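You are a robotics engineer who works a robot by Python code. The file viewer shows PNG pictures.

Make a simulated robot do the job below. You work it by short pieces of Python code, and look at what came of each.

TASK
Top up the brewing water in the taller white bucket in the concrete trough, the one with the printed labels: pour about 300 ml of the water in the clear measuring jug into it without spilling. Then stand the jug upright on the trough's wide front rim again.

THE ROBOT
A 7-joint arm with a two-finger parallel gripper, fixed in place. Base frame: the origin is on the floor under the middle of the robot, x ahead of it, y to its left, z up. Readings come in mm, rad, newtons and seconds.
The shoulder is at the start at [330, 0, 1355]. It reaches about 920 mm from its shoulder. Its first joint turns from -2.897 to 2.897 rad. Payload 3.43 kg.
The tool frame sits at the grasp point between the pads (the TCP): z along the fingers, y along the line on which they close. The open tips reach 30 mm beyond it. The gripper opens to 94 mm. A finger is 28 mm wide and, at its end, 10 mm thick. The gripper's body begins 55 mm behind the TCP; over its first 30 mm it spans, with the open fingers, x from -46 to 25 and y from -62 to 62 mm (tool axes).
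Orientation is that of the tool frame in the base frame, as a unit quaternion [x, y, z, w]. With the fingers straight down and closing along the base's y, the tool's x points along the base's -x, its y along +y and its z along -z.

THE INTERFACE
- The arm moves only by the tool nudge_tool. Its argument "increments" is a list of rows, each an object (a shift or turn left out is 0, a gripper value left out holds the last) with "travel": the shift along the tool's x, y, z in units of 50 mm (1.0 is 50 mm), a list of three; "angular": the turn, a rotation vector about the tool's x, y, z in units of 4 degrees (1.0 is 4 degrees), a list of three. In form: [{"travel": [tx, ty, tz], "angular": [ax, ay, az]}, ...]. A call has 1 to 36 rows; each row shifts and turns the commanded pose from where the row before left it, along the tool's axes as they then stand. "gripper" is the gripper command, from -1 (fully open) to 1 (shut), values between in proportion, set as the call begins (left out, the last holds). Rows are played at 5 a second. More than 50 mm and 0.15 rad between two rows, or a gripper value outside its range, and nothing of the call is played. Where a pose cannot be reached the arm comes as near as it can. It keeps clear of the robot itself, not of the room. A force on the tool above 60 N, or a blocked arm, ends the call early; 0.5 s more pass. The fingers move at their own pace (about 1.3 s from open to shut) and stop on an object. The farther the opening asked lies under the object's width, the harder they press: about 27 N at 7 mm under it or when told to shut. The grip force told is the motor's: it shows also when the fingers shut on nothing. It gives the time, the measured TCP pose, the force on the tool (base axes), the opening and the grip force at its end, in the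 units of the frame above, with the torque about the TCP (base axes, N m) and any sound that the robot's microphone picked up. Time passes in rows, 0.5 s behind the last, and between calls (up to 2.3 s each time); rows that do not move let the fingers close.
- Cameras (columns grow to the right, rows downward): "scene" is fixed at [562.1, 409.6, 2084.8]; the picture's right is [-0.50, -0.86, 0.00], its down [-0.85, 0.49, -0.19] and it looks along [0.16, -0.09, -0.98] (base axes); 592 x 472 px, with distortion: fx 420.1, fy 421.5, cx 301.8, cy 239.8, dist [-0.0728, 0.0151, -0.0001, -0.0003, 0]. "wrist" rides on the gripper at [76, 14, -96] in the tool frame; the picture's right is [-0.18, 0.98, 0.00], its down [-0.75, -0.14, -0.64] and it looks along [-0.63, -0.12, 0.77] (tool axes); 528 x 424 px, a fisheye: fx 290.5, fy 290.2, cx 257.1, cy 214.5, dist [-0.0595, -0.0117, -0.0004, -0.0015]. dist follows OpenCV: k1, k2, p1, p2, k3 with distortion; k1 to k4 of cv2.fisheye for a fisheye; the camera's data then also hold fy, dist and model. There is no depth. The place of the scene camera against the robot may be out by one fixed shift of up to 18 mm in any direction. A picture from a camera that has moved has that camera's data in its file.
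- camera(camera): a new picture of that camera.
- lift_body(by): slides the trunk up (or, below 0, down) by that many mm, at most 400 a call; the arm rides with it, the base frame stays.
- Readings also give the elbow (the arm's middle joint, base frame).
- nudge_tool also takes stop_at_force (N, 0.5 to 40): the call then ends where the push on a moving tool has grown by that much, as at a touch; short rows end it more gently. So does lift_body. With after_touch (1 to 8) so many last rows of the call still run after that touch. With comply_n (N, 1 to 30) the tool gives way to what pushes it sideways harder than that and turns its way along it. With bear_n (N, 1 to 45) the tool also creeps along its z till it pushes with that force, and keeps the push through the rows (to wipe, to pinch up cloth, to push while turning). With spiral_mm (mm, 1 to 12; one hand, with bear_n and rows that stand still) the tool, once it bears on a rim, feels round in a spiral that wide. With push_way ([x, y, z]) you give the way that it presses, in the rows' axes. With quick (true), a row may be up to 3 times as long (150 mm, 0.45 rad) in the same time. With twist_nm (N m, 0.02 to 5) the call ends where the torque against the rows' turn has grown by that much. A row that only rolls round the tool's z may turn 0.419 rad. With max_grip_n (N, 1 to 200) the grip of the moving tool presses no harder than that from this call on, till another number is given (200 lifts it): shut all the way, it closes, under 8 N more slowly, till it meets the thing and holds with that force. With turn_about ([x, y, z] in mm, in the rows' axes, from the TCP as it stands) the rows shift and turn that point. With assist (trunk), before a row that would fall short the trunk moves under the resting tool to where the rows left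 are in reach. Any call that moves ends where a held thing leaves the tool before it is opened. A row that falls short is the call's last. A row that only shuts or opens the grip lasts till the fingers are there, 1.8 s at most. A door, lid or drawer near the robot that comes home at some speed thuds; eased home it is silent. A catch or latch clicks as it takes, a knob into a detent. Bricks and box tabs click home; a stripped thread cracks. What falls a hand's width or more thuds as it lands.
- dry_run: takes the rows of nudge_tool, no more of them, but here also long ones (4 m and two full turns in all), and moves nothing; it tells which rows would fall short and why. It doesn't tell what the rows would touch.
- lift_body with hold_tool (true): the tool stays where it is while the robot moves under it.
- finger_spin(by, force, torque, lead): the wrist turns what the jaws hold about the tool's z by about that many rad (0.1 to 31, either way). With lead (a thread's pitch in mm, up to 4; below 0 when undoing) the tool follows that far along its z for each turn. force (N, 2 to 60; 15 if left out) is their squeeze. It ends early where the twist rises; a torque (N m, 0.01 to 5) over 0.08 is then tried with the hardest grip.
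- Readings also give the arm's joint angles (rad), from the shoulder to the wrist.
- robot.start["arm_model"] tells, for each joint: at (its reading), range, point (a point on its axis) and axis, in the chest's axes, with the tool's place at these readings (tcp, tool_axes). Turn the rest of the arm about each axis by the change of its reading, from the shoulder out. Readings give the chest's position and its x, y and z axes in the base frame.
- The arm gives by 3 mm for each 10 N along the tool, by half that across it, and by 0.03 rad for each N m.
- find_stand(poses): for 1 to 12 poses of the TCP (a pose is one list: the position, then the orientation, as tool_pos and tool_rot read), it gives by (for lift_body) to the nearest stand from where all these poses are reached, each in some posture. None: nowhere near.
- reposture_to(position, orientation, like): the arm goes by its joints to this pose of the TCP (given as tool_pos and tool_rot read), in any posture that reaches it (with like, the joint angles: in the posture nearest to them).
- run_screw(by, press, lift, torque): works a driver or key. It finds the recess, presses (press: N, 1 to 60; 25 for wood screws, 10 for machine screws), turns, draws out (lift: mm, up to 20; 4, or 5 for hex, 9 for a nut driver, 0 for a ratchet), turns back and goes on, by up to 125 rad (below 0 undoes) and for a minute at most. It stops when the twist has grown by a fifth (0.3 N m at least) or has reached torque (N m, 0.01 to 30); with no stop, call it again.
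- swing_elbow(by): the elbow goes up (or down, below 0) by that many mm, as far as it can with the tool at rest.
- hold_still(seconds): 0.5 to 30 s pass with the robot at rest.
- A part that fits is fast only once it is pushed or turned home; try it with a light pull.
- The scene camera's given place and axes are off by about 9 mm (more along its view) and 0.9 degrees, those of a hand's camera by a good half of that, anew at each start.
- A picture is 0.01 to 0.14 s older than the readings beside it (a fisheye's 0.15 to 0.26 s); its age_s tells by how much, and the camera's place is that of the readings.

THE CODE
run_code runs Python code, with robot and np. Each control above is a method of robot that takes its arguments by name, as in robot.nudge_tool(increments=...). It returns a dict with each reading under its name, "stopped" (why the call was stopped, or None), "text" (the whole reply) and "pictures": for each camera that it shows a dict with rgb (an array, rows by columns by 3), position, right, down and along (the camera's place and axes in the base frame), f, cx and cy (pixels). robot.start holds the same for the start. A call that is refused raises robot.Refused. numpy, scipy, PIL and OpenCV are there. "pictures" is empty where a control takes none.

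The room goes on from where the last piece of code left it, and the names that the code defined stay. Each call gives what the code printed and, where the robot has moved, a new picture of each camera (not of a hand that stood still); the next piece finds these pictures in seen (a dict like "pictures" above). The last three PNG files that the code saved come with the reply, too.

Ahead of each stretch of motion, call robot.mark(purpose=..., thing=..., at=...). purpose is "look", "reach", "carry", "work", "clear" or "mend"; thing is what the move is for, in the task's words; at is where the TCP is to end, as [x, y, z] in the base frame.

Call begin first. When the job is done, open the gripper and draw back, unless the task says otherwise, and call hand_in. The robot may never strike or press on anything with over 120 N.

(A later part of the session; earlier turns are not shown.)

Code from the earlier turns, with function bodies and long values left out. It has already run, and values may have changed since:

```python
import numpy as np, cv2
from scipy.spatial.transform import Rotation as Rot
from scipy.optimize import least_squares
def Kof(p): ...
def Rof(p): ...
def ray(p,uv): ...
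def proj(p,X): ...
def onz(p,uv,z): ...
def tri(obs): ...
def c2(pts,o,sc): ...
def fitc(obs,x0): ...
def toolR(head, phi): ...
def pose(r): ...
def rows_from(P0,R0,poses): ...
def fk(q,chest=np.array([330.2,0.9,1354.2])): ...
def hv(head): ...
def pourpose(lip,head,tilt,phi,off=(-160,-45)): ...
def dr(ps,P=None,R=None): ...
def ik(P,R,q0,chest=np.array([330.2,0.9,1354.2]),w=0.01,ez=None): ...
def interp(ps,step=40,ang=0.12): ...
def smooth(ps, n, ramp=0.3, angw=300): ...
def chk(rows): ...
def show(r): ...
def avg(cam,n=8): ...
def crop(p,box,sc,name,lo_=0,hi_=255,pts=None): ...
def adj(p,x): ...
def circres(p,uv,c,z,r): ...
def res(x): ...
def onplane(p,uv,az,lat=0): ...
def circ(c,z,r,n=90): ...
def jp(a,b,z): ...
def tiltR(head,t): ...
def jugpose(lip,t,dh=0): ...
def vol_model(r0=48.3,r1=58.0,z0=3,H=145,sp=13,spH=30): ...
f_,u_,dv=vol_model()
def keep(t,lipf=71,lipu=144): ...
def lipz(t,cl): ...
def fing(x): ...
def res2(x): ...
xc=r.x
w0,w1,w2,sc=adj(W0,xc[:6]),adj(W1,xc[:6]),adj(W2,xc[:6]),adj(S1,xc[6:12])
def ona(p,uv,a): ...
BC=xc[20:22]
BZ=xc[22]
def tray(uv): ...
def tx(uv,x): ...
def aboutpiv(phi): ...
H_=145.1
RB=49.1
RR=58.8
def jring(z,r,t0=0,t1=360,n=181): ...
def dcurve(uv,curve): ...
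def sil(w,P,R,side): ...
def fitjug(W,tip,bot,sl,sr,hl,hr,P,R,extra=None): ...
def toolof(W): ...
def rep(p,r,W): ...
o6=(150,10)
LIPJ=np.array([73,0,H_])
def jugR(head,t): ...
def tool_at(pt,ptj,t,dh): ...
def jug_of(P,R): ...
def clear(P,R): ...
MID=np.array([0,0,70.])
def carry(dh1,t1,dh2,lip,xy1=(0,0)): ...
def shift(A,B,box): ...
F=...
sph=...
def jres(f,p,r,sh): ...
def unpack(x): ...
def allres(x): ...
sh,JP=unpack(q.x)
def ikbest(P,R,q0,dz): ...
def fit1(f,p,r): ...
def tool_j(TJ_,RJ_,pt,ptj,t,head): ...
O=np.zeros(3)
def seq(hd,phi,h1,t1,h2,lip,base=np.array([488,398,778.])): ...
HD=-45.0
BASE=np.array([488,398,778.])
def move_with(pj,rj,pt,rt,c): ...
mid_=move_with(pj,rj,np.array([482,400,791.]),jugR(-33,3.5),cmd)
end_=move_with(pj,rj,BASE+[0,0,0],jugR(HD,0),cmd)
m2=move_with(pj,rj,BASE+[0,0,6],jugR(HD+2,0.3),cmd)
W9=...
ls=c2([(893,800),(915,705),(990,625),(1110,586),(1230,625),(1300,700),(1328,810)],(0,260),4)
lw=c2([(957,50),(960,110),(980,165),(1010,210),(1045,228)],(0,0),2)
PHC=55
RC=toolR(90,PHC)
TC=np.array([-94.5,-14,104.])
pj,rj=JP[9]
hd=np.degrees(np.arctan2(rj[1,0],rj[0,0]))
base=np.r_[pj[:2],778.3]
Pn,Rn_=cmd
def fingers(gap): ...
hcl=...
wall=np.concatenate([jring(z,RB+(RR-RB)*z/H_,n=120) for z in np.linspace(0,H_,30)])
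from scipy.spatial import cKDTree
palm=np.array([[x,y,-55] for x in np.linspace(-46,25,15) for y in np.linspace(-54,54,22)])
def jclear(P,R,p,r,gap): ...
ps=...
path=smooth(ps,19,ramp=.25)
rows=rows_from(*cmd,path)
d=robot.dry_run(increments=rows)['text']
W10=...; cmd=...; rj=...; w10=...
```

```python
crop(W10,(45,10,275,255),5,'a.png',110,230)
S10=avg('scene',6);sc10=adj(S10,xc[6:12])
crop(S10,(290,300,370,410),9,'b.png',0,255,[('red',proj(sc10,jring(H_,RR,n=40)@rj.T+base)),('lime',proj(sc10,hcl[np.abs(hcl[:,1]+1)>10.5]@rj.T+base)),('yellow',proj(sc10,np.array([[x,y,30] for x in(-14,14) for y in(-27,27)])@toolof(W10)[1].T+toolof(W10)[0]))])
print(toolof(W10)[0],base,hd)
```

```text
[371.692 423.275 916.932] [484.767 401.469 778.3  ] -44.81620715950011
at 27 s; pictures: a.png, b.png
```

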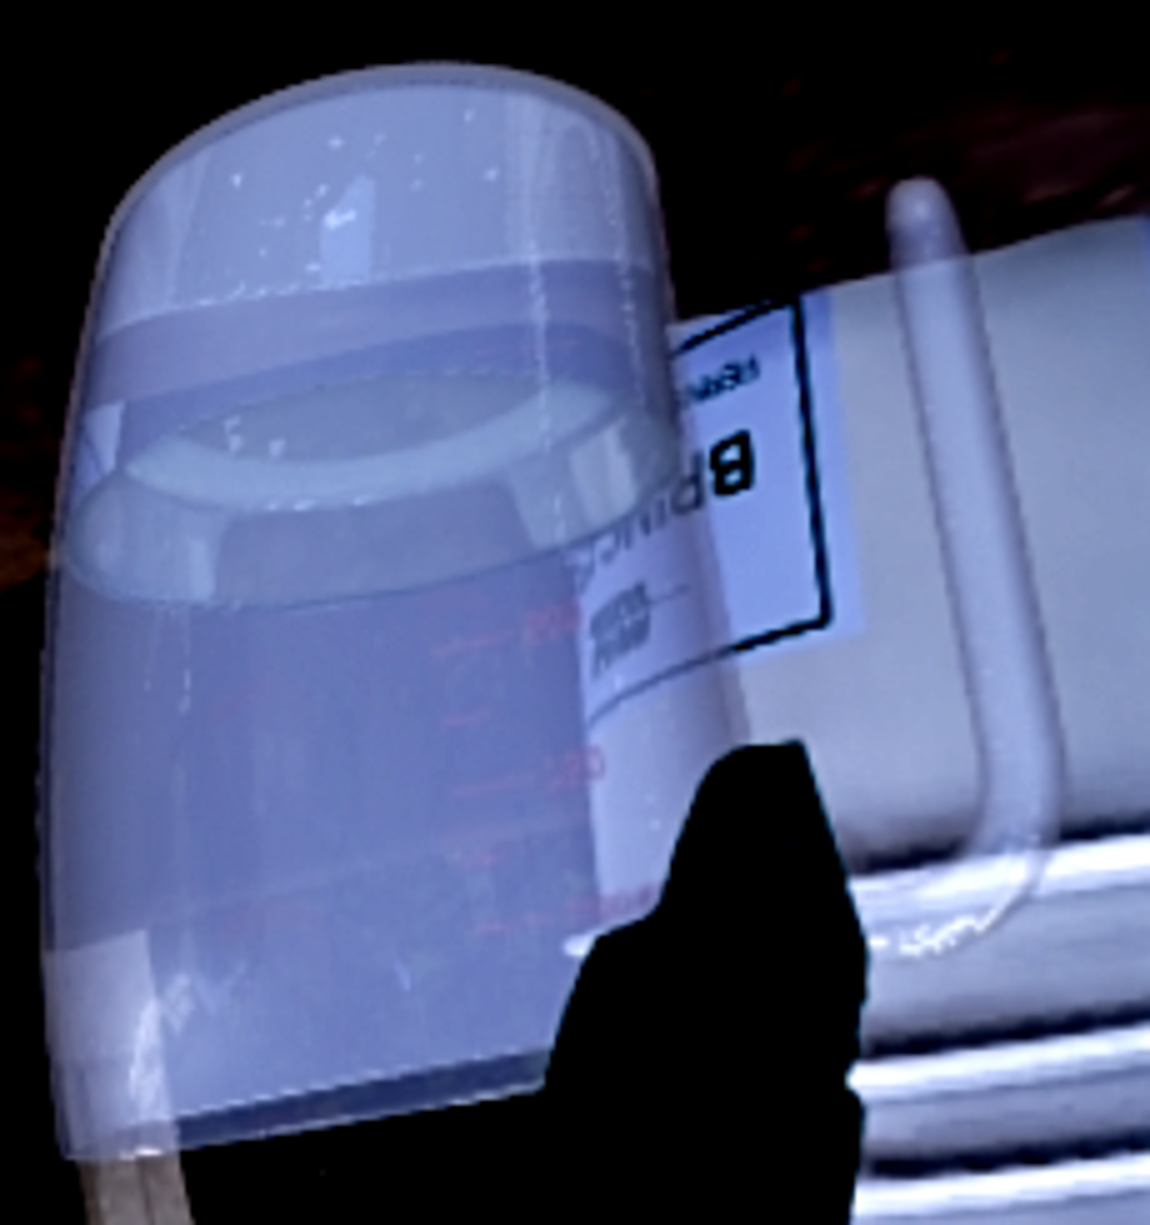

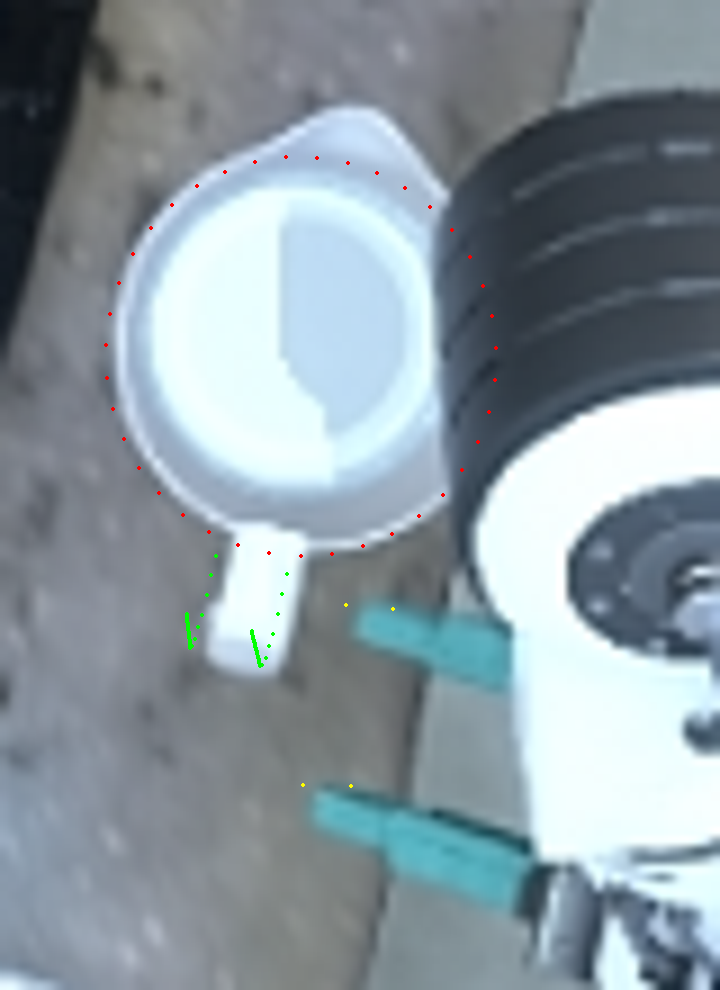

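```python
oa=(45,10)
A10=dict(bot=c2([(108,222),(150,168),(220,115),(300,82),(380,65),(450,60),(520,68),(590,97),(635,135)],oa,5),
 sl=c2([(85,310),(62,450),(42,650),(38,800),(44,980)],oa,5),sr=c2([(660,200),(678,340),(712,530),(750,730)],oa,5),
 wat=c2([(66,545),(130,592),(240,609),(380,598),(520,566),(620,520),(680,440),(620,390),(500,372),(380,383),(200,430),(110,480)],oa,5),
 rimn=c2([(180,1148),(360,1118),(530,1090)],oa,5),rimf=c2([(180,1118),(360,1083),(540,1047)],oa,5),
 hin=c2([(890,240),(915,400),(950,600),(980,770)],oa,5),hout=c2([(962,230),(995,400),(1035,600),(1063,770)],oa,5),tip=c2([(918,177)],oa,5)[0])
def barsil(w,p,r,x0,th,wd=11):
    out=[[],[]]
    c=r.T@(w['position']-p)
    t=np.linspace(0,2*np.pi,80);sec=np.c_[x0+th*np.sign(np.cos(t))*np.abs(np.cos(t))**.8,-1+wd*np.sign(np.sin(t))*np.abs(np.sin(t))**.8]
    v=sec-c[:2];an=np.arctan2(v[:,0],v[:,1])
    return [proj(w,np.array([[*sec[i],z] for z in range(30,125,5)])@r.T+p) for i in(np.argmax(an),np.argmin(an))]
def sideres(W,A,p,r,th=4,x0=-94.5,lev=55.3):
    w=adj(W,xc[:6]);T=lambda X:proj(w,np.array(X)@r.T+p);bi,bo=barsil(w,p,r,x0,th)
    e=[dcurve(A['bot'],T(jring(sh[2],sh[3],170,360))),dcurve(A['sl'],sil(w,p,r,1))+sh[4],dcurve(A['sr'],sil(w,p,r,-1))-sh[4],dcurve(A['hin'],bi),dcurve(A['hout'],bo),[T(sph*[4,11,11]+[x0,-1,sh[1]])[:,1].min()-A['tip'][1]]]
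    if 'wat' in A: c=p+lev*r[:,2];e.append(dcurve(A['wat'],proj(w,circ(c[:2],c[2],sh[8],120))))
    if 'rimn' in A: e+=[dcurve(A['rimn'],T(jring(H_,RR,200,340))),dcurve(A['rimf'],T(jring(H_,RR,30,170)))]
    return np.concatenate(e)
g=lambda x:(base+x[:3],Rot.from_rotvec(x[3:6]).as_matrix()@jugR(hd,0))
q=least_squares(lambda x:np.r_[sideres(W10,A10,*g(x),x[6],x[7]),x[3:5]/.01,(x[7]+94.5)/1.5,(x[5]-0.02)/.02],[5,-5,0,0,0,0,4,-94.5],x_scale='jac');print(q.x,q.fun.round(1))
p10,r10=g(q.x);BT,BX=q.x[6:8];Pt,Rt=toolof(W10);print('TCP in jug',r10.T@(Pt-p10),'wanted',TC-62*RC[:,2]);print(np.degrees(Rot.from_matrix((r10.T@Rt)@RC.T).as_rotvec()))
T=lambda X:proj(w10,np.array(X)@r10.T+p10)
crop(W10,(45,10,275,255),5,'a.png',110,230,[('red',T(jring(H_,RR,n=60))),('lime',T(jring(1,RB,n=60))),('blue',T(jring(55.3,51,n=60))),('yellow',T(hcl[hcl[:,1]==0]+[BX+94.5,-1,0]))])
```

```text
[  0.744  -8.86   -3.777   0.007  -0.015  -0.106   5.499 -93.442] [ -0.   -0.7  -0.4  -0.4  -0.4   0.    0.2  -0.2   0.2  -0.5  -1.   -1.2  -1.5  -1.8  -0.9  -0.4  -0.9  -0.9   1.4   0.9  -0.3  -1.2   1.9   0.8  -0.8  -1.
   7.9  -1.1  -1.3   0.1   0.5   0.7  -0.    0.9   0.8  -0.6  -2.3  -2.6  -2.1  -0.4  -0.4  -1.  -14.3  -1.   -1.8   0.7  -1.5   0.7  -6.3]
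TCP in jug [-94.924 -66.613 143.97 ] wanted [-94.5   -64.787 139.562]
[-0.752  0.239  6.277]
at 27 s; pictures: a.png
```

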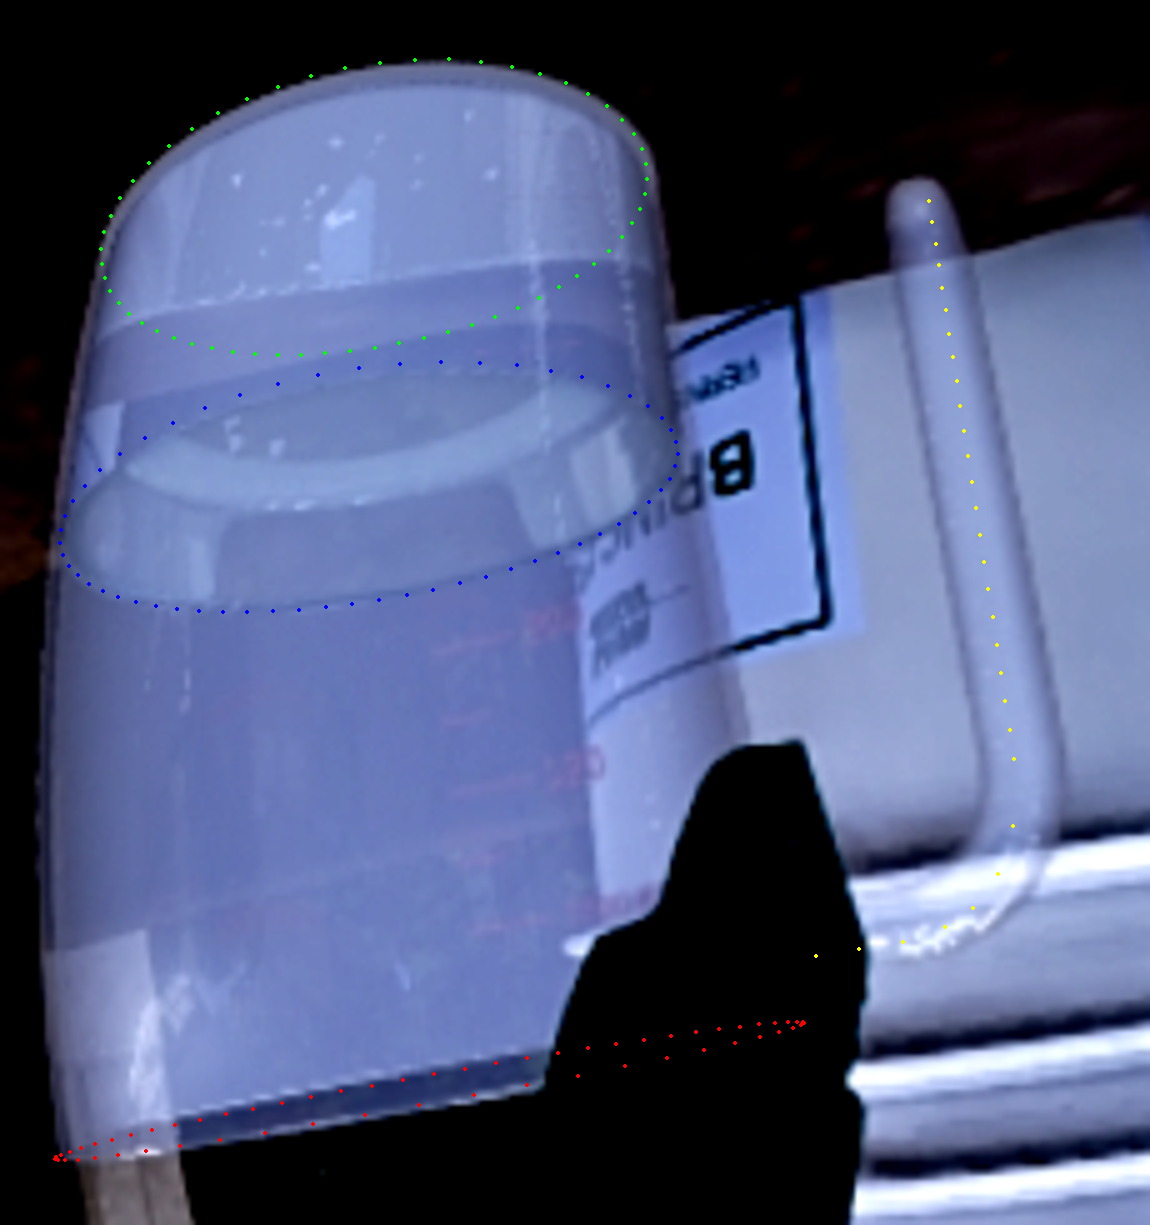

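```python
def sideres(W,A,p,r,th=4,x0=-94.5,lev=55.3):
    w=adj(W,xc[:6]);T=lambda X:proj(w,np.array(X)@r.T+p);bi,bo=barsil(w,p,r,x0,th)
    e=[dcurve(A['bot'],T(jring(sh[2],sh[3],170,380))),dcurve(A['sl'],sil(w,p,r,1))+sh[4],dcurve(A['sr'],sil(w,p,r,-1))-sh[4],dcurve(A['hin'],bi),dcurve(A['hout'],bo)]
    if 'wat' in A: c=p+lev*r[:,2];e.append(dcurve(A['wat'],proj(w,circ(c[:2],c[2],sh[8],120))))
    if 'rimn' in A: e+=[dcurve(A['rimn'],T(jring(H_,RR,170,340))),dcurve(A['rimf'],T(jring(H_,RR,30,170)))]
    return np.concatenate(e)
q=least_squares(lambda x:np.r_[sideres(W10,A10,*g(x),x[6],x[7],x[8]),x[3:5]/.007,(x[7]+94.5)/3,(x[5]-0.03)/.005],[5,-5,0,0,0,0.03,4,-94.5,55.3],x_scale='jac',loss='soft_l1');print(q.x,q.fun.round(1))
p10,r10=g(q.x);BT,BX,LEV0=q.x[6:9];Pt,Rt=toolof(W10);print('TCP in jug',r10.T@(Pt-p10),'wanted',TC-62*RC[:,2]);print(np.degrees(Rot.from_matrix((r10.T@Rt)@RC.T).as_rotvec()))
T=lambda X:proj(w10,np.array(X)@r10.T+p10)
crop(W10,(45,10,275,255),5,'a.png',110,230,[('red',T(jring(H_,RR,n=60))),('lime',T(jring(1,RB,n=60))),('blue',T(jring(LEV0,51,n=60))),('yellow',T(hcl[hcl[:,1]==0]+[BX+94.5,-1,0]))])
def onj(w,uv,p,r,y):
    d=np.atleast_2d(ray(w,uv))@r;c=r.T@(w['position']-p);return (c+d*((y-c[1])/d[:,1])[:,None]).round(1)
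print('inner corner',onj(w10,c2([(980,770),(978,815),(962,850),(930,875),(880,885)],oa,5),p10,r10,-5))
print('outer corner',onj(w10,c2([(1063,770),(1058,840),(1030,900),(980,940),(920,955)],oa,5),p10,r10,-5))
```

```text
[  0.826  -8.502  -4.131  -0.004  -0.006   0.029   4.851 -94.21   55.919] [  0.4  -0.3   0.1   0.   -0.    0.2   0.3  -0.5  -0.3   0.   -0.1   0.1   0.1   0.2  -0.5   0.2  -0.1   0.1   1.1   0.7  -0.4  -1.3   1.7   0.7  -0.8  -1.
  -0.1  -1.5  -0.3   0.    0.1  -0.8   0.4   1.1   0.1  -1.4  -1.5  -1.    0.2   0.2  -0.7 -23.3   0.1  -0.5  -0.5  -0.8   0.1  -0.3]
TCP in jug [-102.848  -55.642  143.525] wanted [-94.5   -64.787 139.562]
[ 0.076  0.282 -1.419]
inner corner [[-90.3  -5.  116.8]
 [-89.1  -5.  122.3]
 [-86.5  -5.  126.3]
 [-82.   -5.  128.7]
 [-75.4  -5.  128.9]]
outer corner [[-100.5   -5.   118.5]
 [ -98.5   -5.   127. ]
 [ -94.    -5.   133.8]
 [ -87.    -5.   137.7]
 [ -79.1   -5.   138.4]]
at 27 s; pictures: a.png
```

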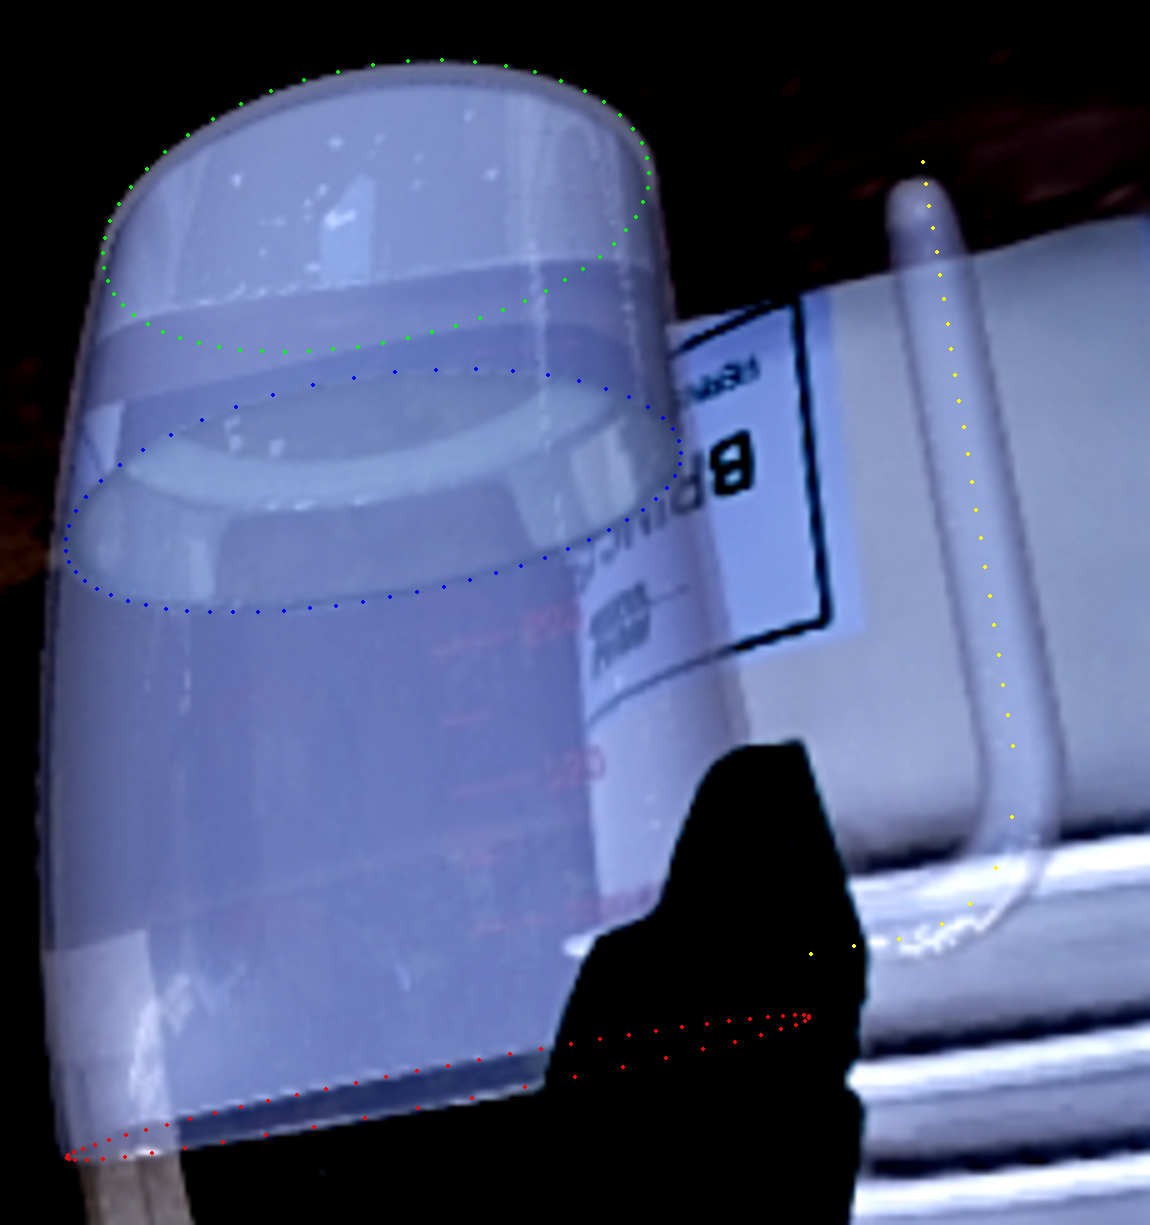

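```python
now=np.array([-102.8,-57.5,142.5]);TC=np.array([-94.7,-15,102.])
hd=np.degrees(np.arctan2(r10[1,0],r10[0,0]));rj=jugR(hd,0);base=cmd[0]-rj@now;print(hd,base)
end_=tool_j(TC,RC,base,O,0,hd)
path=smooth([cmd,tool_j(TC-33*RC[:,2]+[-1,0,0],RC,base,O,0,hd),end_],10,ramp=.4)
print(np.array([jclear(*x,base,rj,44 if i<3 else 30) for i,x in enumerate(path)]).T)
rows=rows_from(*cmd,path)+[{}]*3
d=robot.dry_run(increments=rows)['text'];print(d)
if d.startswith('every'):
    robot.mark(purpose='reach',thing='the clear measuring jug',at=end_[0].tolist())
    last=robot.nudge_tool(increments=rows,gripper=0.362);show(last);cmd=end_;print(cmd[0]);F0c=last
    W11=avg('wrist',8);w11=adj(W11,xc[:6]);S11=avg('scene',5)
    T=lambda X:proj(w11,np.array(X)@r10.T+p10)
    crop(W11,(0,10,360,300),3,'a.png',60,240,[('red',T(jring(H_,RR,n=60))),('lime',T(jring(1,RB,n=60))),('blue',T(jring(LEV0,51,n=60))),('yellow',T(hcl[hcl[:,1]==0]+[BX+94.5,-1,0]))])
    crop(S11,(290,300,370,410),9,'b.png')
```

```text
-43.17951586886075 [486.377 393.703 775.362]
[[ 9.4  8.   7.6  7.4  9.8 10.8  9.8  8.9  8.5  8.3]
 [16.  14.5 12.3 16.3 13.6  9.9  7.5  6.7  6.5  6.6]]
every row is in reach
time: 30.0
tool_pos: [406.6, 448.3, 877.4]
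tool_rot: [-0.353, 0.813, 0.184, 0.425]
ft_force: [0.2, 0.9, 0.0]
mean force: [-0.03, 0.08, 0.28]
torque: [-0.01, 0.01, 0.03]
finger_gap: 30.4
finger_force: 0.1
joint angles: [-1.093, 1.436, -2.463, 1.761, -2.658, 1.518, -0.543]
elbow: [478.7, 333.0, 1273.7]
joints allow a turn about the tool's z of: [3.84, -0.349]
trunk travel left (down, up): [-550.0, 60.0]
chest position: [330.1, 0.5, 1352.6]
chest axes: [[1.0, 0.0, -0.0001], [0.0, 1.0, -0.0001], [0.0001, 0.0001, 1.0]]
[407.056 447.566 877.362]
at 30 s; pictures: scene, wrist, a.png, b.png
```

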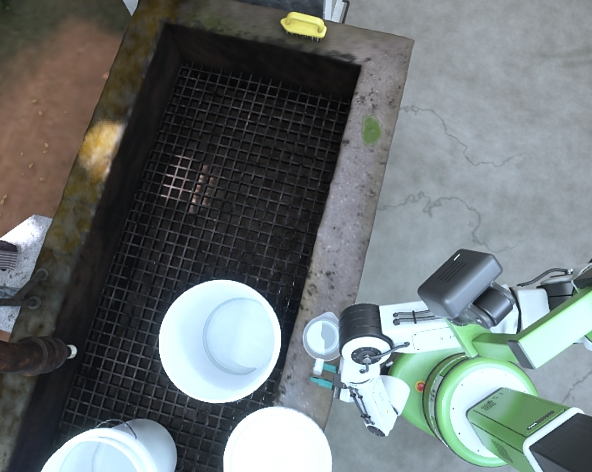

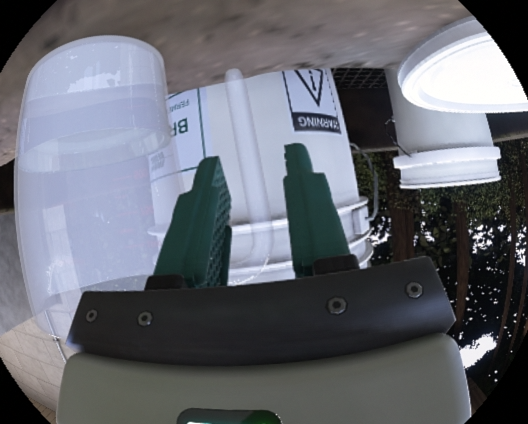

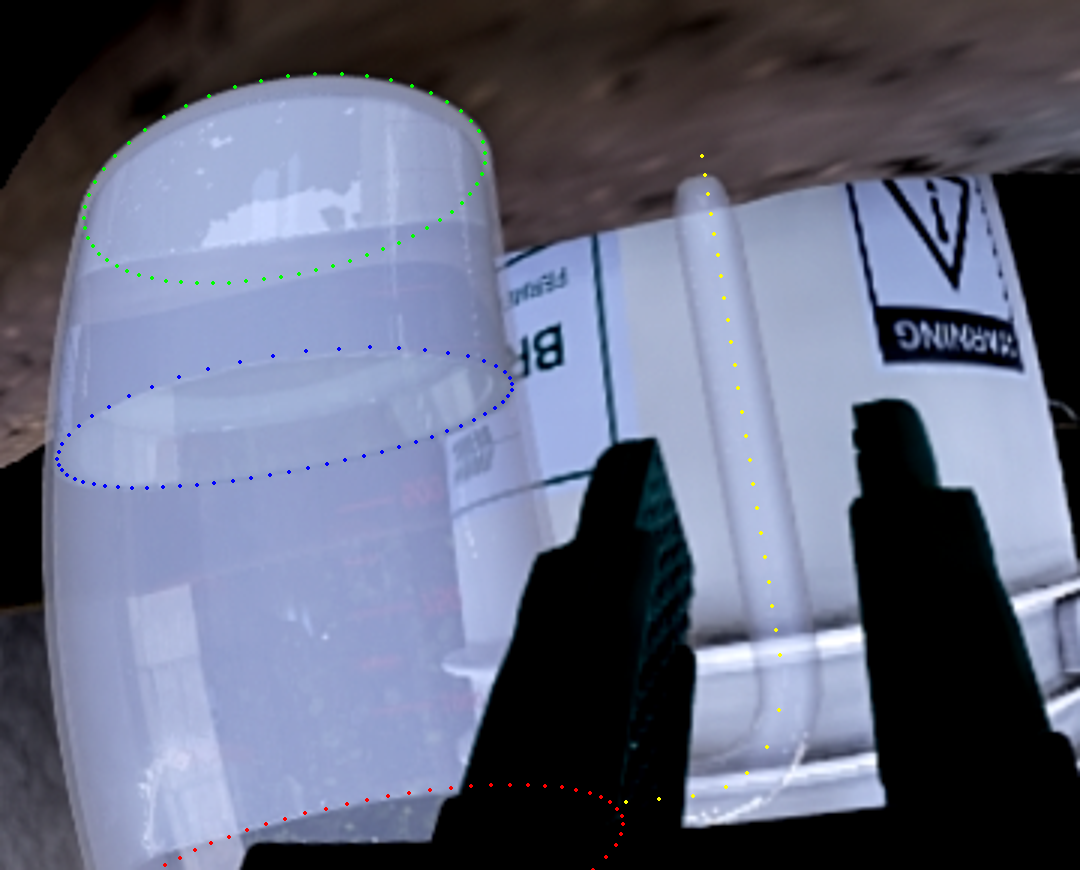

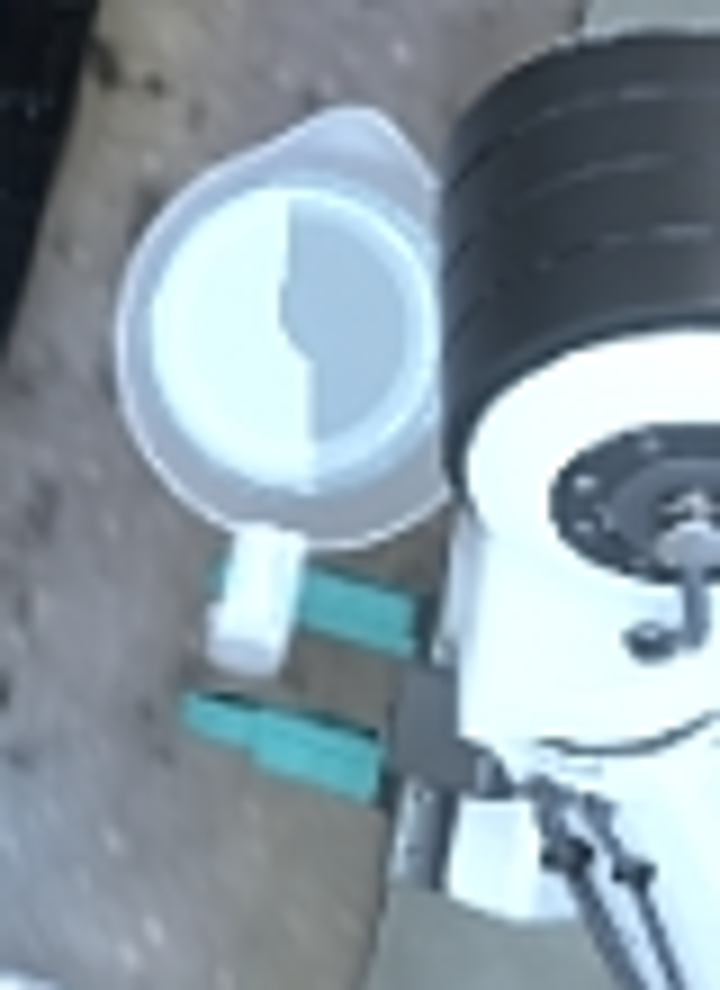

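```python
r=robot.nudge_tool(increments=[{}],gripper=1);show(r);Gc=cmd;W12=avg('wrist',6)
if r['stopped'] is None and 2<r['finger_gap']<20:
    tgt=(cmd[0]+[0,0,25],cmd[1])
    rows=rows_from(*cmd,smooth([cmd,tgt],5,ramp=.5))+[{}]*6
    robot.mark(purpose='carry',thing='the clear measuring jug',at=tgt[0].tolist())
    last=robot.nudge_tool(increments=rows);show(last);cmd=tgt
    W13=avg('wrist',6)
    crop(W12,(0,10,360,300),3,'a.png',60,240);crop(W13,(0,10,360,300),3,'b.png',60,240)
```

```text
time: 31.2
tool_pos: [406.3, 446.6, 878.9]
tool_rot: [-0.356, 0.81, 0.176, 0.431]
ft_force: [-0.5, -0.3, 2.6]
mean force: [0.42, -0.56, 1.11]
torque: [-0.28, -0.62, -0.14]
finger_gap: 10.0
finger_force: 27.0
joint angles: [-1.101, 1.436, -2.461, 1.754, -2.642, 1.529, -0.559]
elbow: [474.1, 334.8, 1273.5]
joints allow a turn about the tool's z of: [3.84, -0.349]
trunk travel left (down, up): [-550.0, 60.0]
chest position: [330.0, 0.4, 1352.7]
chest axes: [[1.0, 0.0, -0.0001], [0.0, 1.0, -0.0001], [0.0001, 0.0001, 1.0]]
time: 33.5
tool_pos: [406.6, 447.4, 902.9]
tool_rot: [-0.353, 0.814, 0.186, 0.422]
ft_force: [-0.3, -0.8, -5.8]
mean force: [0.0, -0.12, -5.41]
torque: [0.28, 0.45, 0.01]
finger_gap: 9.9
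finger_force: 26.8
joint angles: [-1.077, 1.492, -2.443, 1.831, -2.634, 1.534, -0.545]
elbow: [482.7, 338.2, 1296.7]
joints allow a turn about the tool's z of: [3.84, 0.0]
trunk travel left (down, up): [-550.0, 60.0]
chest position: [330.2, 0.6, 1352.6]
chest axes: [[1.0, 0.0, -0.0002], [0.0, 1.0, -0.0002], [0.0002, 0.0002, 1.0]]
at 34 s; pictures: scene, wrist, a.png, b.png
```

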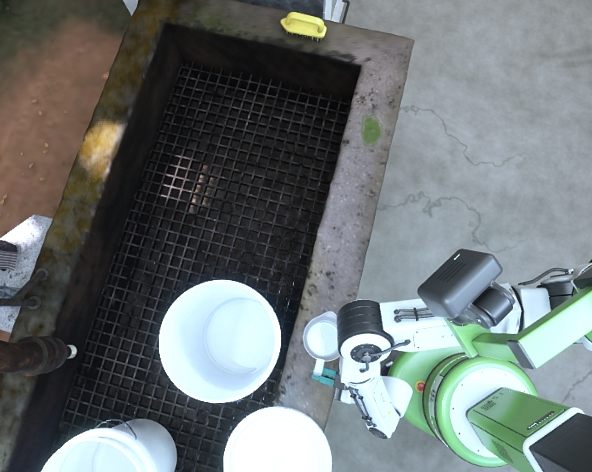

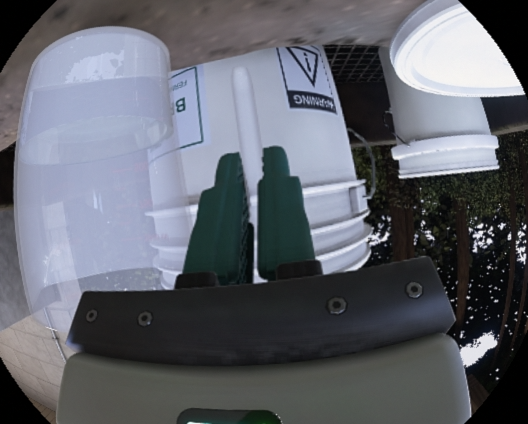

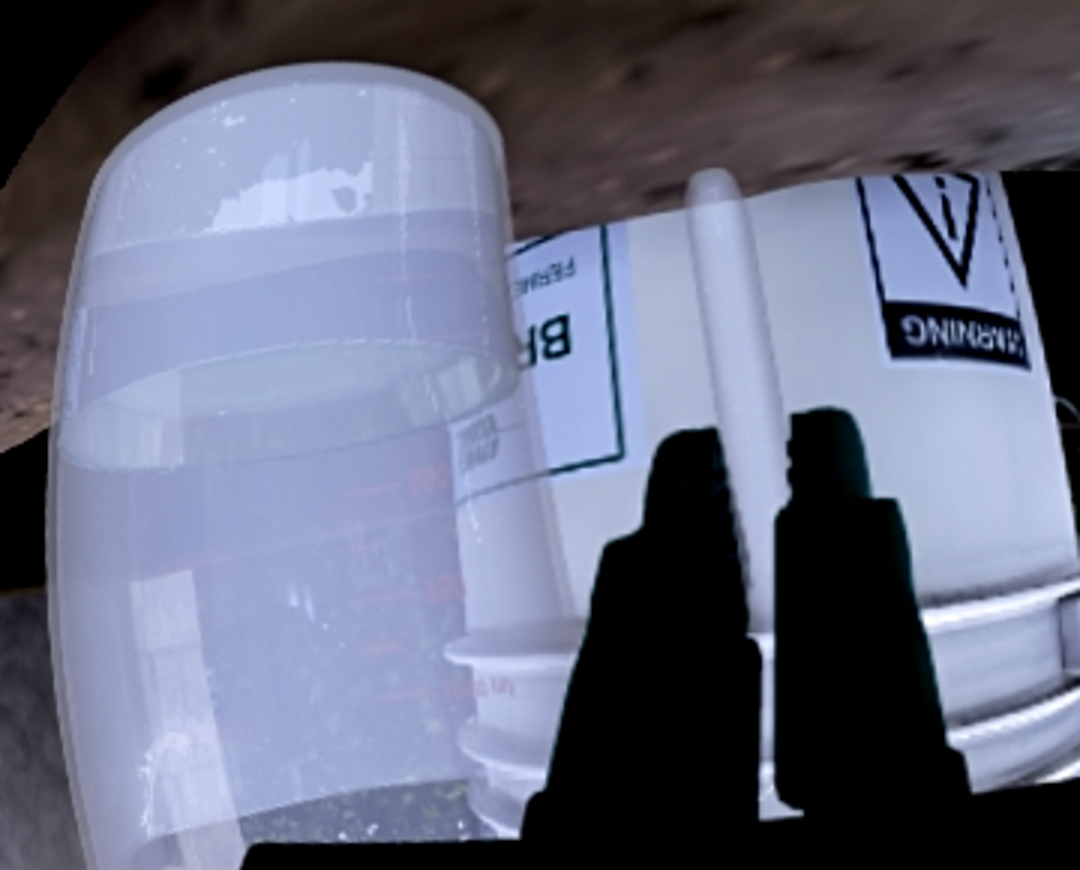

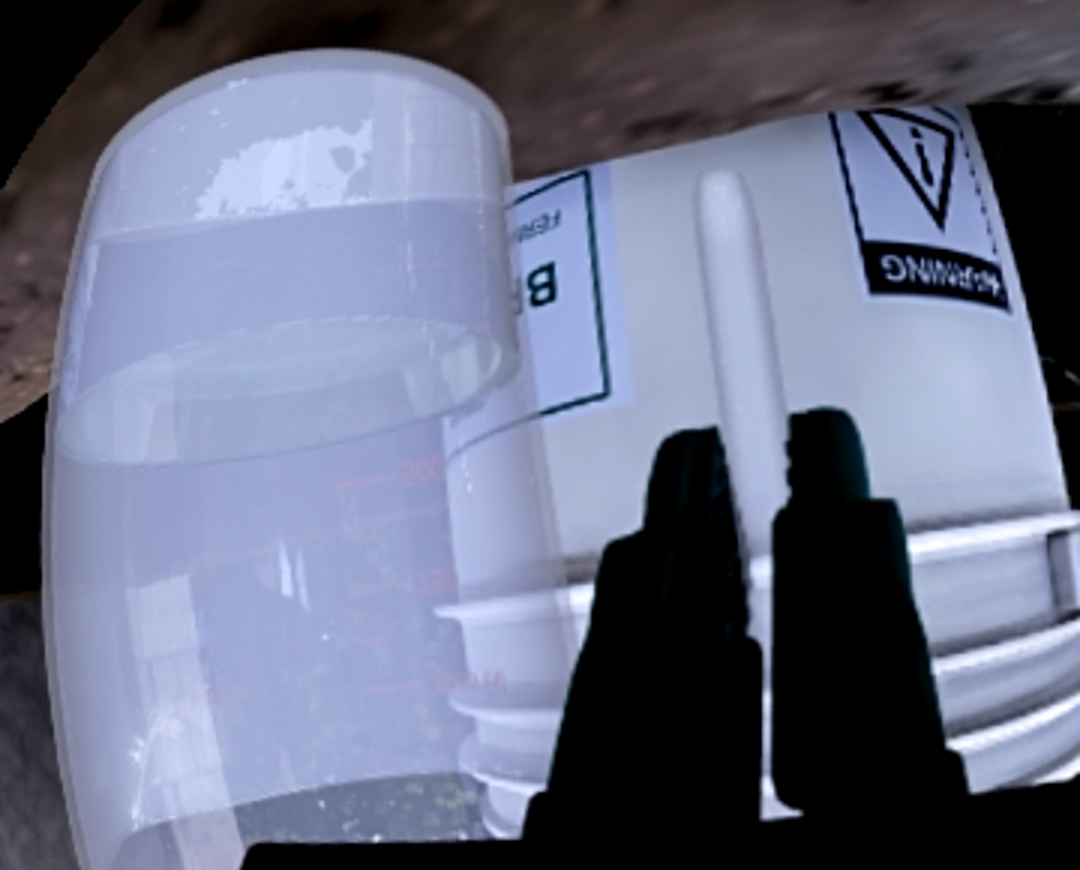

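```python
robot.mark(purpose='look',thing='the clear measuring jug',at=cmd[0].tolist())
r=robot.hold_still(seconds=2);show(r);wUpC=r
W14=avg('wrist',8)
print(shift(W13,W14,(25,20,165,70)),shift(W13,W14,(225,60,262,130)))
crop(W14,(0,10,290,300),4,'a.png',100,230)
```

```text
time: 35.5
tool_pos: [406.6, 447.4, 902.9]
tool_rot: [-0.353, 0.814, 0.186, 0.422]
ft_force: [0.1, -0.6, -5.3]
mean force: [0.1, -0.17, -5.53]
torque: [0.27, 0.42, 0.0]
finger_gap: 9.9
finger_force: 27.0
joint angles: [-1.077, 1.492, -2.443, 1.831, -2.634, 1.534, -0.545]
elbow: [482.7, 338.2, 1296.7]
trunk travel left (down, up): [-550.0, 60.0]
chest position: [330.2, 0.6, 1352.6]
chest axes: [[1.0, 0.0, -0.0002], [0.0, 1.0, -0.0002], [0.0002, 0.0002, 1.0]]
(array([-0.023, -0.086], dtype=float32), 0.999890702413106) (array([-0.089, -0.729], dtype=float32), 0.903317236012279)
at 36 s; pictures: scene, wrist, a.png
```

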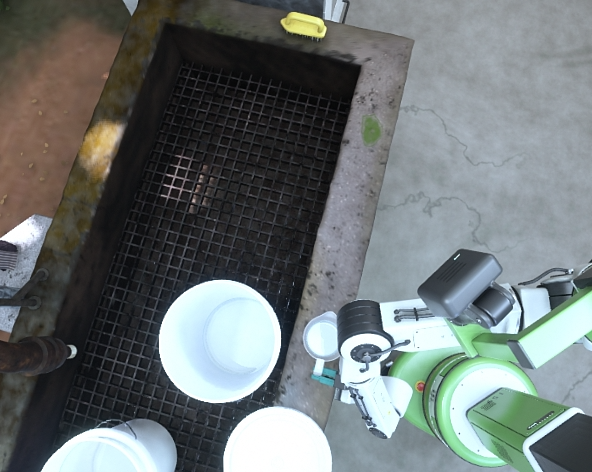

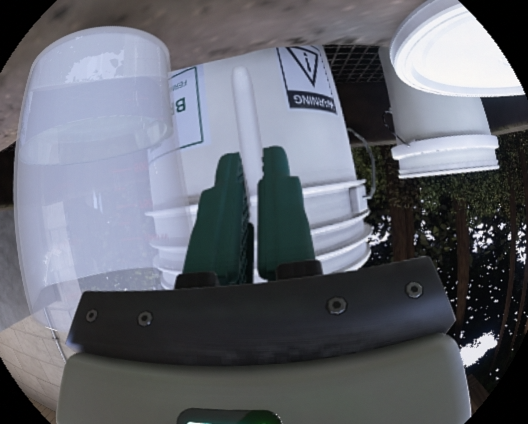

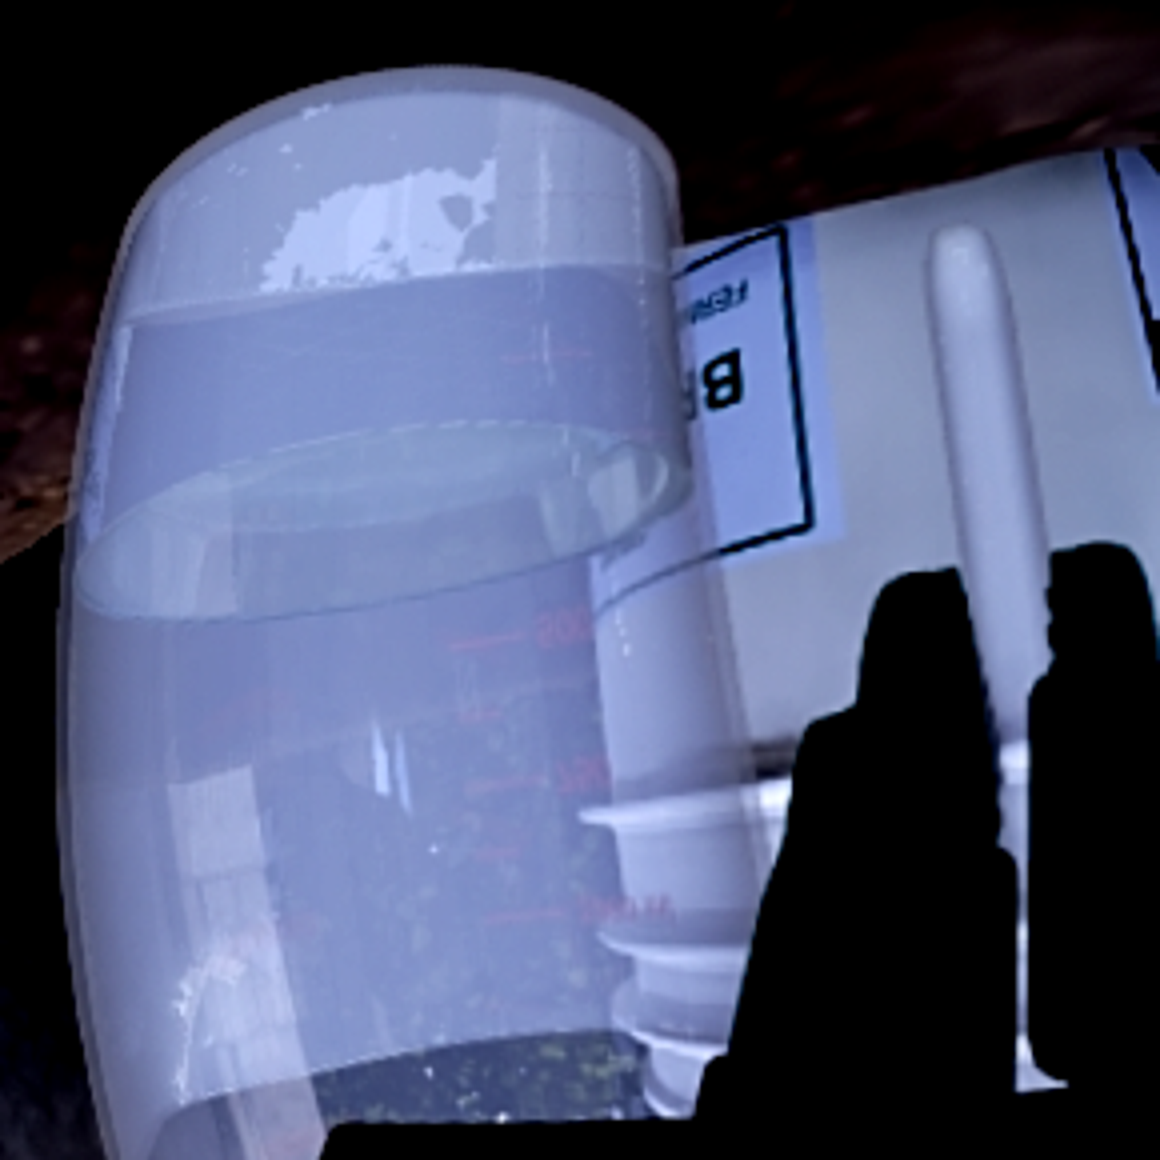

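```python
ob=(0,10)
A14=dict(bot=c2([(135,205),(180,158),(250,112),(330,80),(420,65),(500,68),(570,88),(630,122),(668,165)],ob,4),
 sl=c2([(100,300),(72,470),(56,650),(58,820),(80,1020)],ob,4),sr=c2([(682,230),(695,400),(722,580),(752,720)],ob,4),
 wat=c2([(78,585),(110,613),(190,622),(300,612),(430,592),(560,560),(650,522),(620,435),(520,421),(400,429),(250,457),(140,503)],ob,4),
 rimf=c2([(200,1102),(320,1072),(440,1046),(580,1031)],ob,4),
 hin=c2([(926,290),(940,420),(958,550)],ob,4),hout=c2([(1006,290),(1028,420),(1050,540)],ob,4))
def sideres(W,A,p,r,th=4,x0=-94.5,lev=55.3):
    w=adj(W,xc[:6]);T=lambda X:proj(w,np.array(X)@r.T+p);bi,bo=barsil(w,p,r,x0,th)
    e=[dcurve(A['bot'],T(jring(sh[2],sh[3],170,380))),dcurve(A['sl'],sil(w,p,r,1))+sh[4],dcurve(A['sr'],sil(w,p,r,-1))-sh[4],dcurve(A['hin'],bi),dcurve(A['hout'],bo)]
    if 'wat' in A: c=p+lev*r[:,2];e.append(dcurve(A['wat'],proj(w,circ(c[:2],c[2],sh[8],120))))
    if 'rimf' in A: e+=[dcurve(A['rimf'],T(jring(H_,RR,30,170)))]
    return np.concatenate(e)
g=lambda x:(p10+[0,0,25]+x[:3],Rot.from_rotvec(x[3:6]).as_matrix()@r10)
Pt,Rt=toolof(W14)
def rs(x):
    p,r=g(x);return np.r_[sideres(W14,A14,p,r,x[6],BX,x[7]),(x[7]-LEV0)/1.,((r.T@(Pt-p))[1]+14)/2]
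q=least_squares(rs,[0,0,0,0,0,0,4.8,55.9],x_scale='jac',loss='soft_l1');print(q.x,q.fun.round(1))
p14,r14=g(q.x);rep(p14,r14,W14);w14=adj(W14,xc[:6])
TJ=r14.T@(Pt-p14);RJT=r14.T@Rt;print(TJ,np.degrees(Rot.from_matrix(RJT@RC.T).as_rotvec()))
def onwall(w,uv,p,r,far=True):
    d=np.atleast_2d(ray(w,uv))@r;c=r.T@(w['position']-p);out=[]
    for v in d:
        k=(RR-RB)/H_;A=v[0]**2+v[1]**2-(k*v[2])**2;B=2*(c[0]*v[0]+c[1]*v[1]-(RB+k*c[2])*k*v[2]);Cc=c[0]**2+c[1]**2-(RB+k*c[2])**2
        out.append(c+v*(-B+(1 if far else -1)*np.sqrt(B*B-4*A*Cc))/(2*A))
    return np.array(out)
mk=onwall(w14,c2([(485,641),(480,715),(505,785),(495,855),(525,915)],ob,4),p14,r14);print(mk)
print([(round((u_<h).sum()*dv)) for h in mk[:,2]],'now',round((u_<LEV0).sum()*dv))
print('near marks',onwall(w14,c2([(545,355),(250,700),(270,930)],ob,4),p14,r14,False))
```

```text
[-3.7    1.688 -5.367  0.023  0.036 -0.25   5.877 55.975] [  0.7  -0.5  -0.7  -0.2   0.   -0.   -0.8  -1.    1.    1.3   0.2   0.3   0.2   0.1  -2.   -0.5  -0.7  -2.2   0.7   0.4  -0.4   1.6   0.3  -1.5  -0.3   0.3
  -0.1  -1.   -0.8  -0.5  -0.6  -0.3  -0.1  -1.   -0.4  -0.  -19.6  -0.8  -0.4   0.1   0.1 -10.4]
base [481.893 394.655 793.802] tilt fwd 1.95 roll -0.69 head -57.5 TCP in jug [-89.381 -34.728 105.163] rel phi -17.94
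[-89.381 -34.728 105.163] [ 0.436 -1.816 14.282]
[[ -0.985  53.587  67.254]
 [  1.827  54.498  81.211]
 [ -1.52   55.449  95.289]
 [  2.922  56.272 108.424]
 [ -1.245  57.166 120.856]]
[513, 637, 766, 890, 1017] now 418
near marks [[-39.177 -34.469  46.098]
 [ -7.771 -54.098  83.063]
 [ -7.633 -55.716 106.749]]
at 36 s; pictures: none, as the robot has not moved
```

```python
A14['rimf']=A14['rimf'][1:]
def rs(x):
    p,r=g(x);return np.r_[sideres(W14,A14,p,r,x[6],x[8],x[7]),(x[7]-LEV0)/1.,x[5]/.003,(x[8]-BX)/2]
q=least_squares(rs,[0,0,0,0,0,0,4.8,55.9,BX],x_scale='jac');print(q.x,q.fun.round(1))
p14,r14=g(q.x);rep(p14,r14,W14);LEV14=q.x[7]
TJ=r14.T@(Pt-p14);RJT=r14.T@Rt;print(TJ,np.degrees(Rot.from_matrix(RJT@RC.T).as_rotvec()))
mk=onwall(w14,c2([(485,641),(480,715),(505,785),(495,855),(525,915)],ob,4),p14,r14);print(mk)
print([(round((u_<h).sum()*dv)) for h in mk[:,2]],'now',round((u_<LEV14).sum()*dv))
pj,rj=jug_of(*cmd);c0=pj+rj@MID;hd0=np.degrees(np.arctan2(rj[1,0],rj[0,0]));print(pj,hd0,rj[:,2])
def tj(pt,ptj,t,head): return tool_j(TJ,RJT,pt,ptj,t,head)
def carry(h1,t1,h2,lip,tend=42):
    zc=lambda t,cl:BZ+cl+70*np.cos(np.radians(t))+RB*np.sin(np.radians(t))
    return [cmd,tj(c0+[1,1,110],MID,t1*.4,(hd0*2+h1)/3),tj([c0[0]+10,c0[1]+18,zc(t1,22)],MID,t1,h1),tj([535,520,zc(t1+10,27)],MID,t1+10,(h1+h2)/2),tj([lip[0],lip[1],lipz(tend,20)],LIPJ,tend,h2)]
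for a in((-43,8,-43,(640,600)),(-38,8,-30,(645,610)),(-35,8,-20,(650,615)),(-30,8,-10,(650,620))):
    path=smooth(carry(*a),26)+[tj([*a[3],lipz(t,16)],LIPJ,t,a[2]) for t in (48,54,60,65,69,73)]
    q_=np.array(last['joint angles']);Q=[]
    for P,R in path: q_,e,pts=ik(P,R,q_);Q.append(q_)
    print(a,round(min(clear(*x) for x in path),1),Q[-7],Q[-2],pts[3].round(),dr(path,*cmd)[:120])
```

```text
[ -4.761   2.21   -4.616   0.034   0.044  -0.002   5.022  55.423 -93.984] [ 1.  -0.2 -0.3  0.3  0.6  0.5 -0.5 -1.2 -2.5  1.6  0.3  0.2 -0.2 -0.5 -0.8  0.1 -0.7 -2.5  0.7  0.3 -1.   2.   0.2 -2.  -0.4  0.2 -0.2 -1.1 -0.9 -0.7 -0.8
 -0.4 -0.2 -1.1 -0.4 -0.  -3.  -0.6 -0.6 -0.5 -0.8  0.1]
base [480.832 395.177 794.554] tilt fwd 2.82 roll -0.24 head -43.3 TCP in jug [-95.378 -11.532 103.192] rel phi 2.45
[-95.378 -11.532 103.192] [ 0.254 -2.609  0.118]
[[ 12.217  52.154  66.807]
 [ 15.012  52.391  80.773]
 [ 11.842  54.157  94.79 ]
 [ 16.219  53.932 107.972]
 [ 12.245  55.818 120.343]]
[513, 637, 766, 890, 1007] now 410
[480.565 393.496 794.885] -43.303431937529794 [ 0.036 -0.028  0.999]
(-43, 8, -43, (640, 600)) 27.1 [-0.701  1.88  -1.982  1.492 -2.492  0.758 -0.727] [-0.342  1.333 -1.485  1.682 -2.862  0.698 -0.814] [ 654.  142. 1236.] every row is in reach
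(-38, 8, -30, (645, 610)) 27.2 [-0.621  1.925 -2.007  1.592 -2.563  0.535 -0.73 ] [-0.314  1.56  -1.701  1.663 -2.862  0.373 -0.582] [ 676.  137. 1325.] every row is in reach
(-35, 8, -20, (650, 615)) 27.2 [-0.557  1.959 -2.029  1.653 -2.661  0.349 -0.701] [-0.29   1.621 -1.769  1.605 -2.791  0.1   -0.632] [ 679.  133. 1352.] every row is in reach
(-30, 8, -10, (650, 620)) 27.2 [-0.49   1.968 -2.024  1.694 -2.773  0.168 -0.687] [-0.294  1.681 -1.845  1.54  -2.787 -0.162 -0.617] [ 677.  137. 1374.] every row is in reach
at 36 s; pictures: scene, wrist
```

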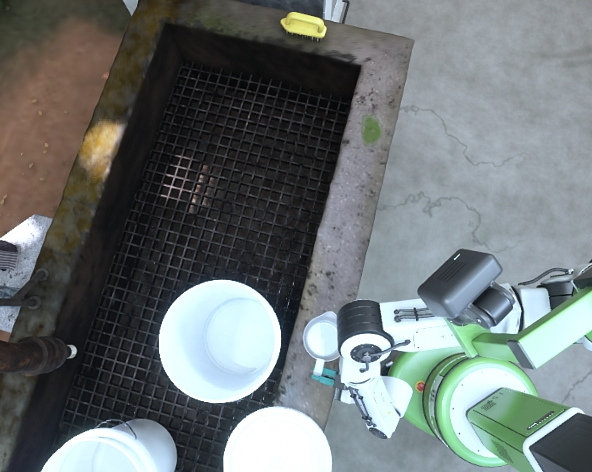

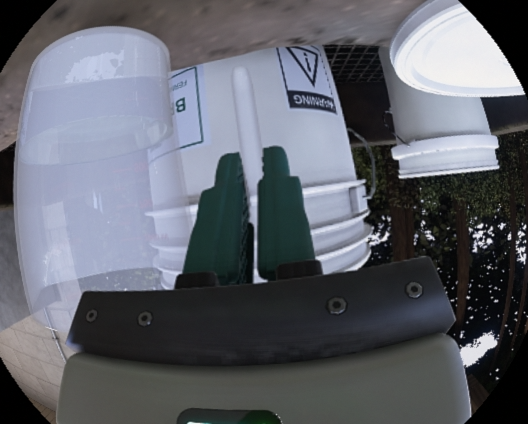

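```python
uv=proj(w10,circ(BC,BZ,153,720));m=(uv[:,0]>225)&(uv[:,0]<300);print('rim rows in W10 (seen about 273 at col 240, 266 at col 290):',uv[m][np.argsort(-uv[m][:,1])][:3], uv[m&(np.abs(uv[:,0]-290)<2)])
HP=-40;LP=(641,603)
ok=abs(uv[m][:,1].max()-273)<10
path=smooth(carry(-42,8,HP,LP),27,ramp=.25)
rows=rows_from(*cmd,path);print(chk(rows),min(clear(*x) for x in path))
d=robot.dry_run(increments=rows)['text'];print(d)
if d.startswith('every') and ok:
    robot.mark(purpose='carry',thing='the clear measuring jug',at=path[-1][0].tolist())
    last=robot.nudge_tool(increments=rows+[{}]*9,stop_at_force=None) if False else robot.nudge_tool(increments=rows+[{}]*9)
    show(last);cmd=path[-1];print(cmd[0]);w42=last
    W15=avg('wrist',8);S15=avg('scene',5)
    crop(W15,(0,10,290,400),3,'a.png',60,255)
    p,r_=jug_of(*cmd);s15=adj(S15,xc[6:12])
    crop(S15,(140,260,340,460),5,'b.png',100,255,[('red',proj(s15,jring(H_,RR,n=40)@r_.T+p)),('lime',proj(s15,LIPJ@r_.T+p))])
```

```text
rim rows in W10 (seen about 273 at col 240, 266 at col 290): [[225.407 285.635]
 [226.484 285.623]
 [227.568 285.607]] [[288.23  234.26 ]
 [288.848 234.201]
 [289.465 234.143]
 [290.082 234.086]
 [290.698 234.029]
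 [291.313 233.974]
 [291.927 233.92 ]
 [291.019 278.295]
 [289.833 278.541]
 [288.642 278.784]]
(np.float64(31.9343847104697), np.float64(0.0603561508058476)) 27.022889862646366
every row is in reach
at 36 s; pictures: scene, wrist
```

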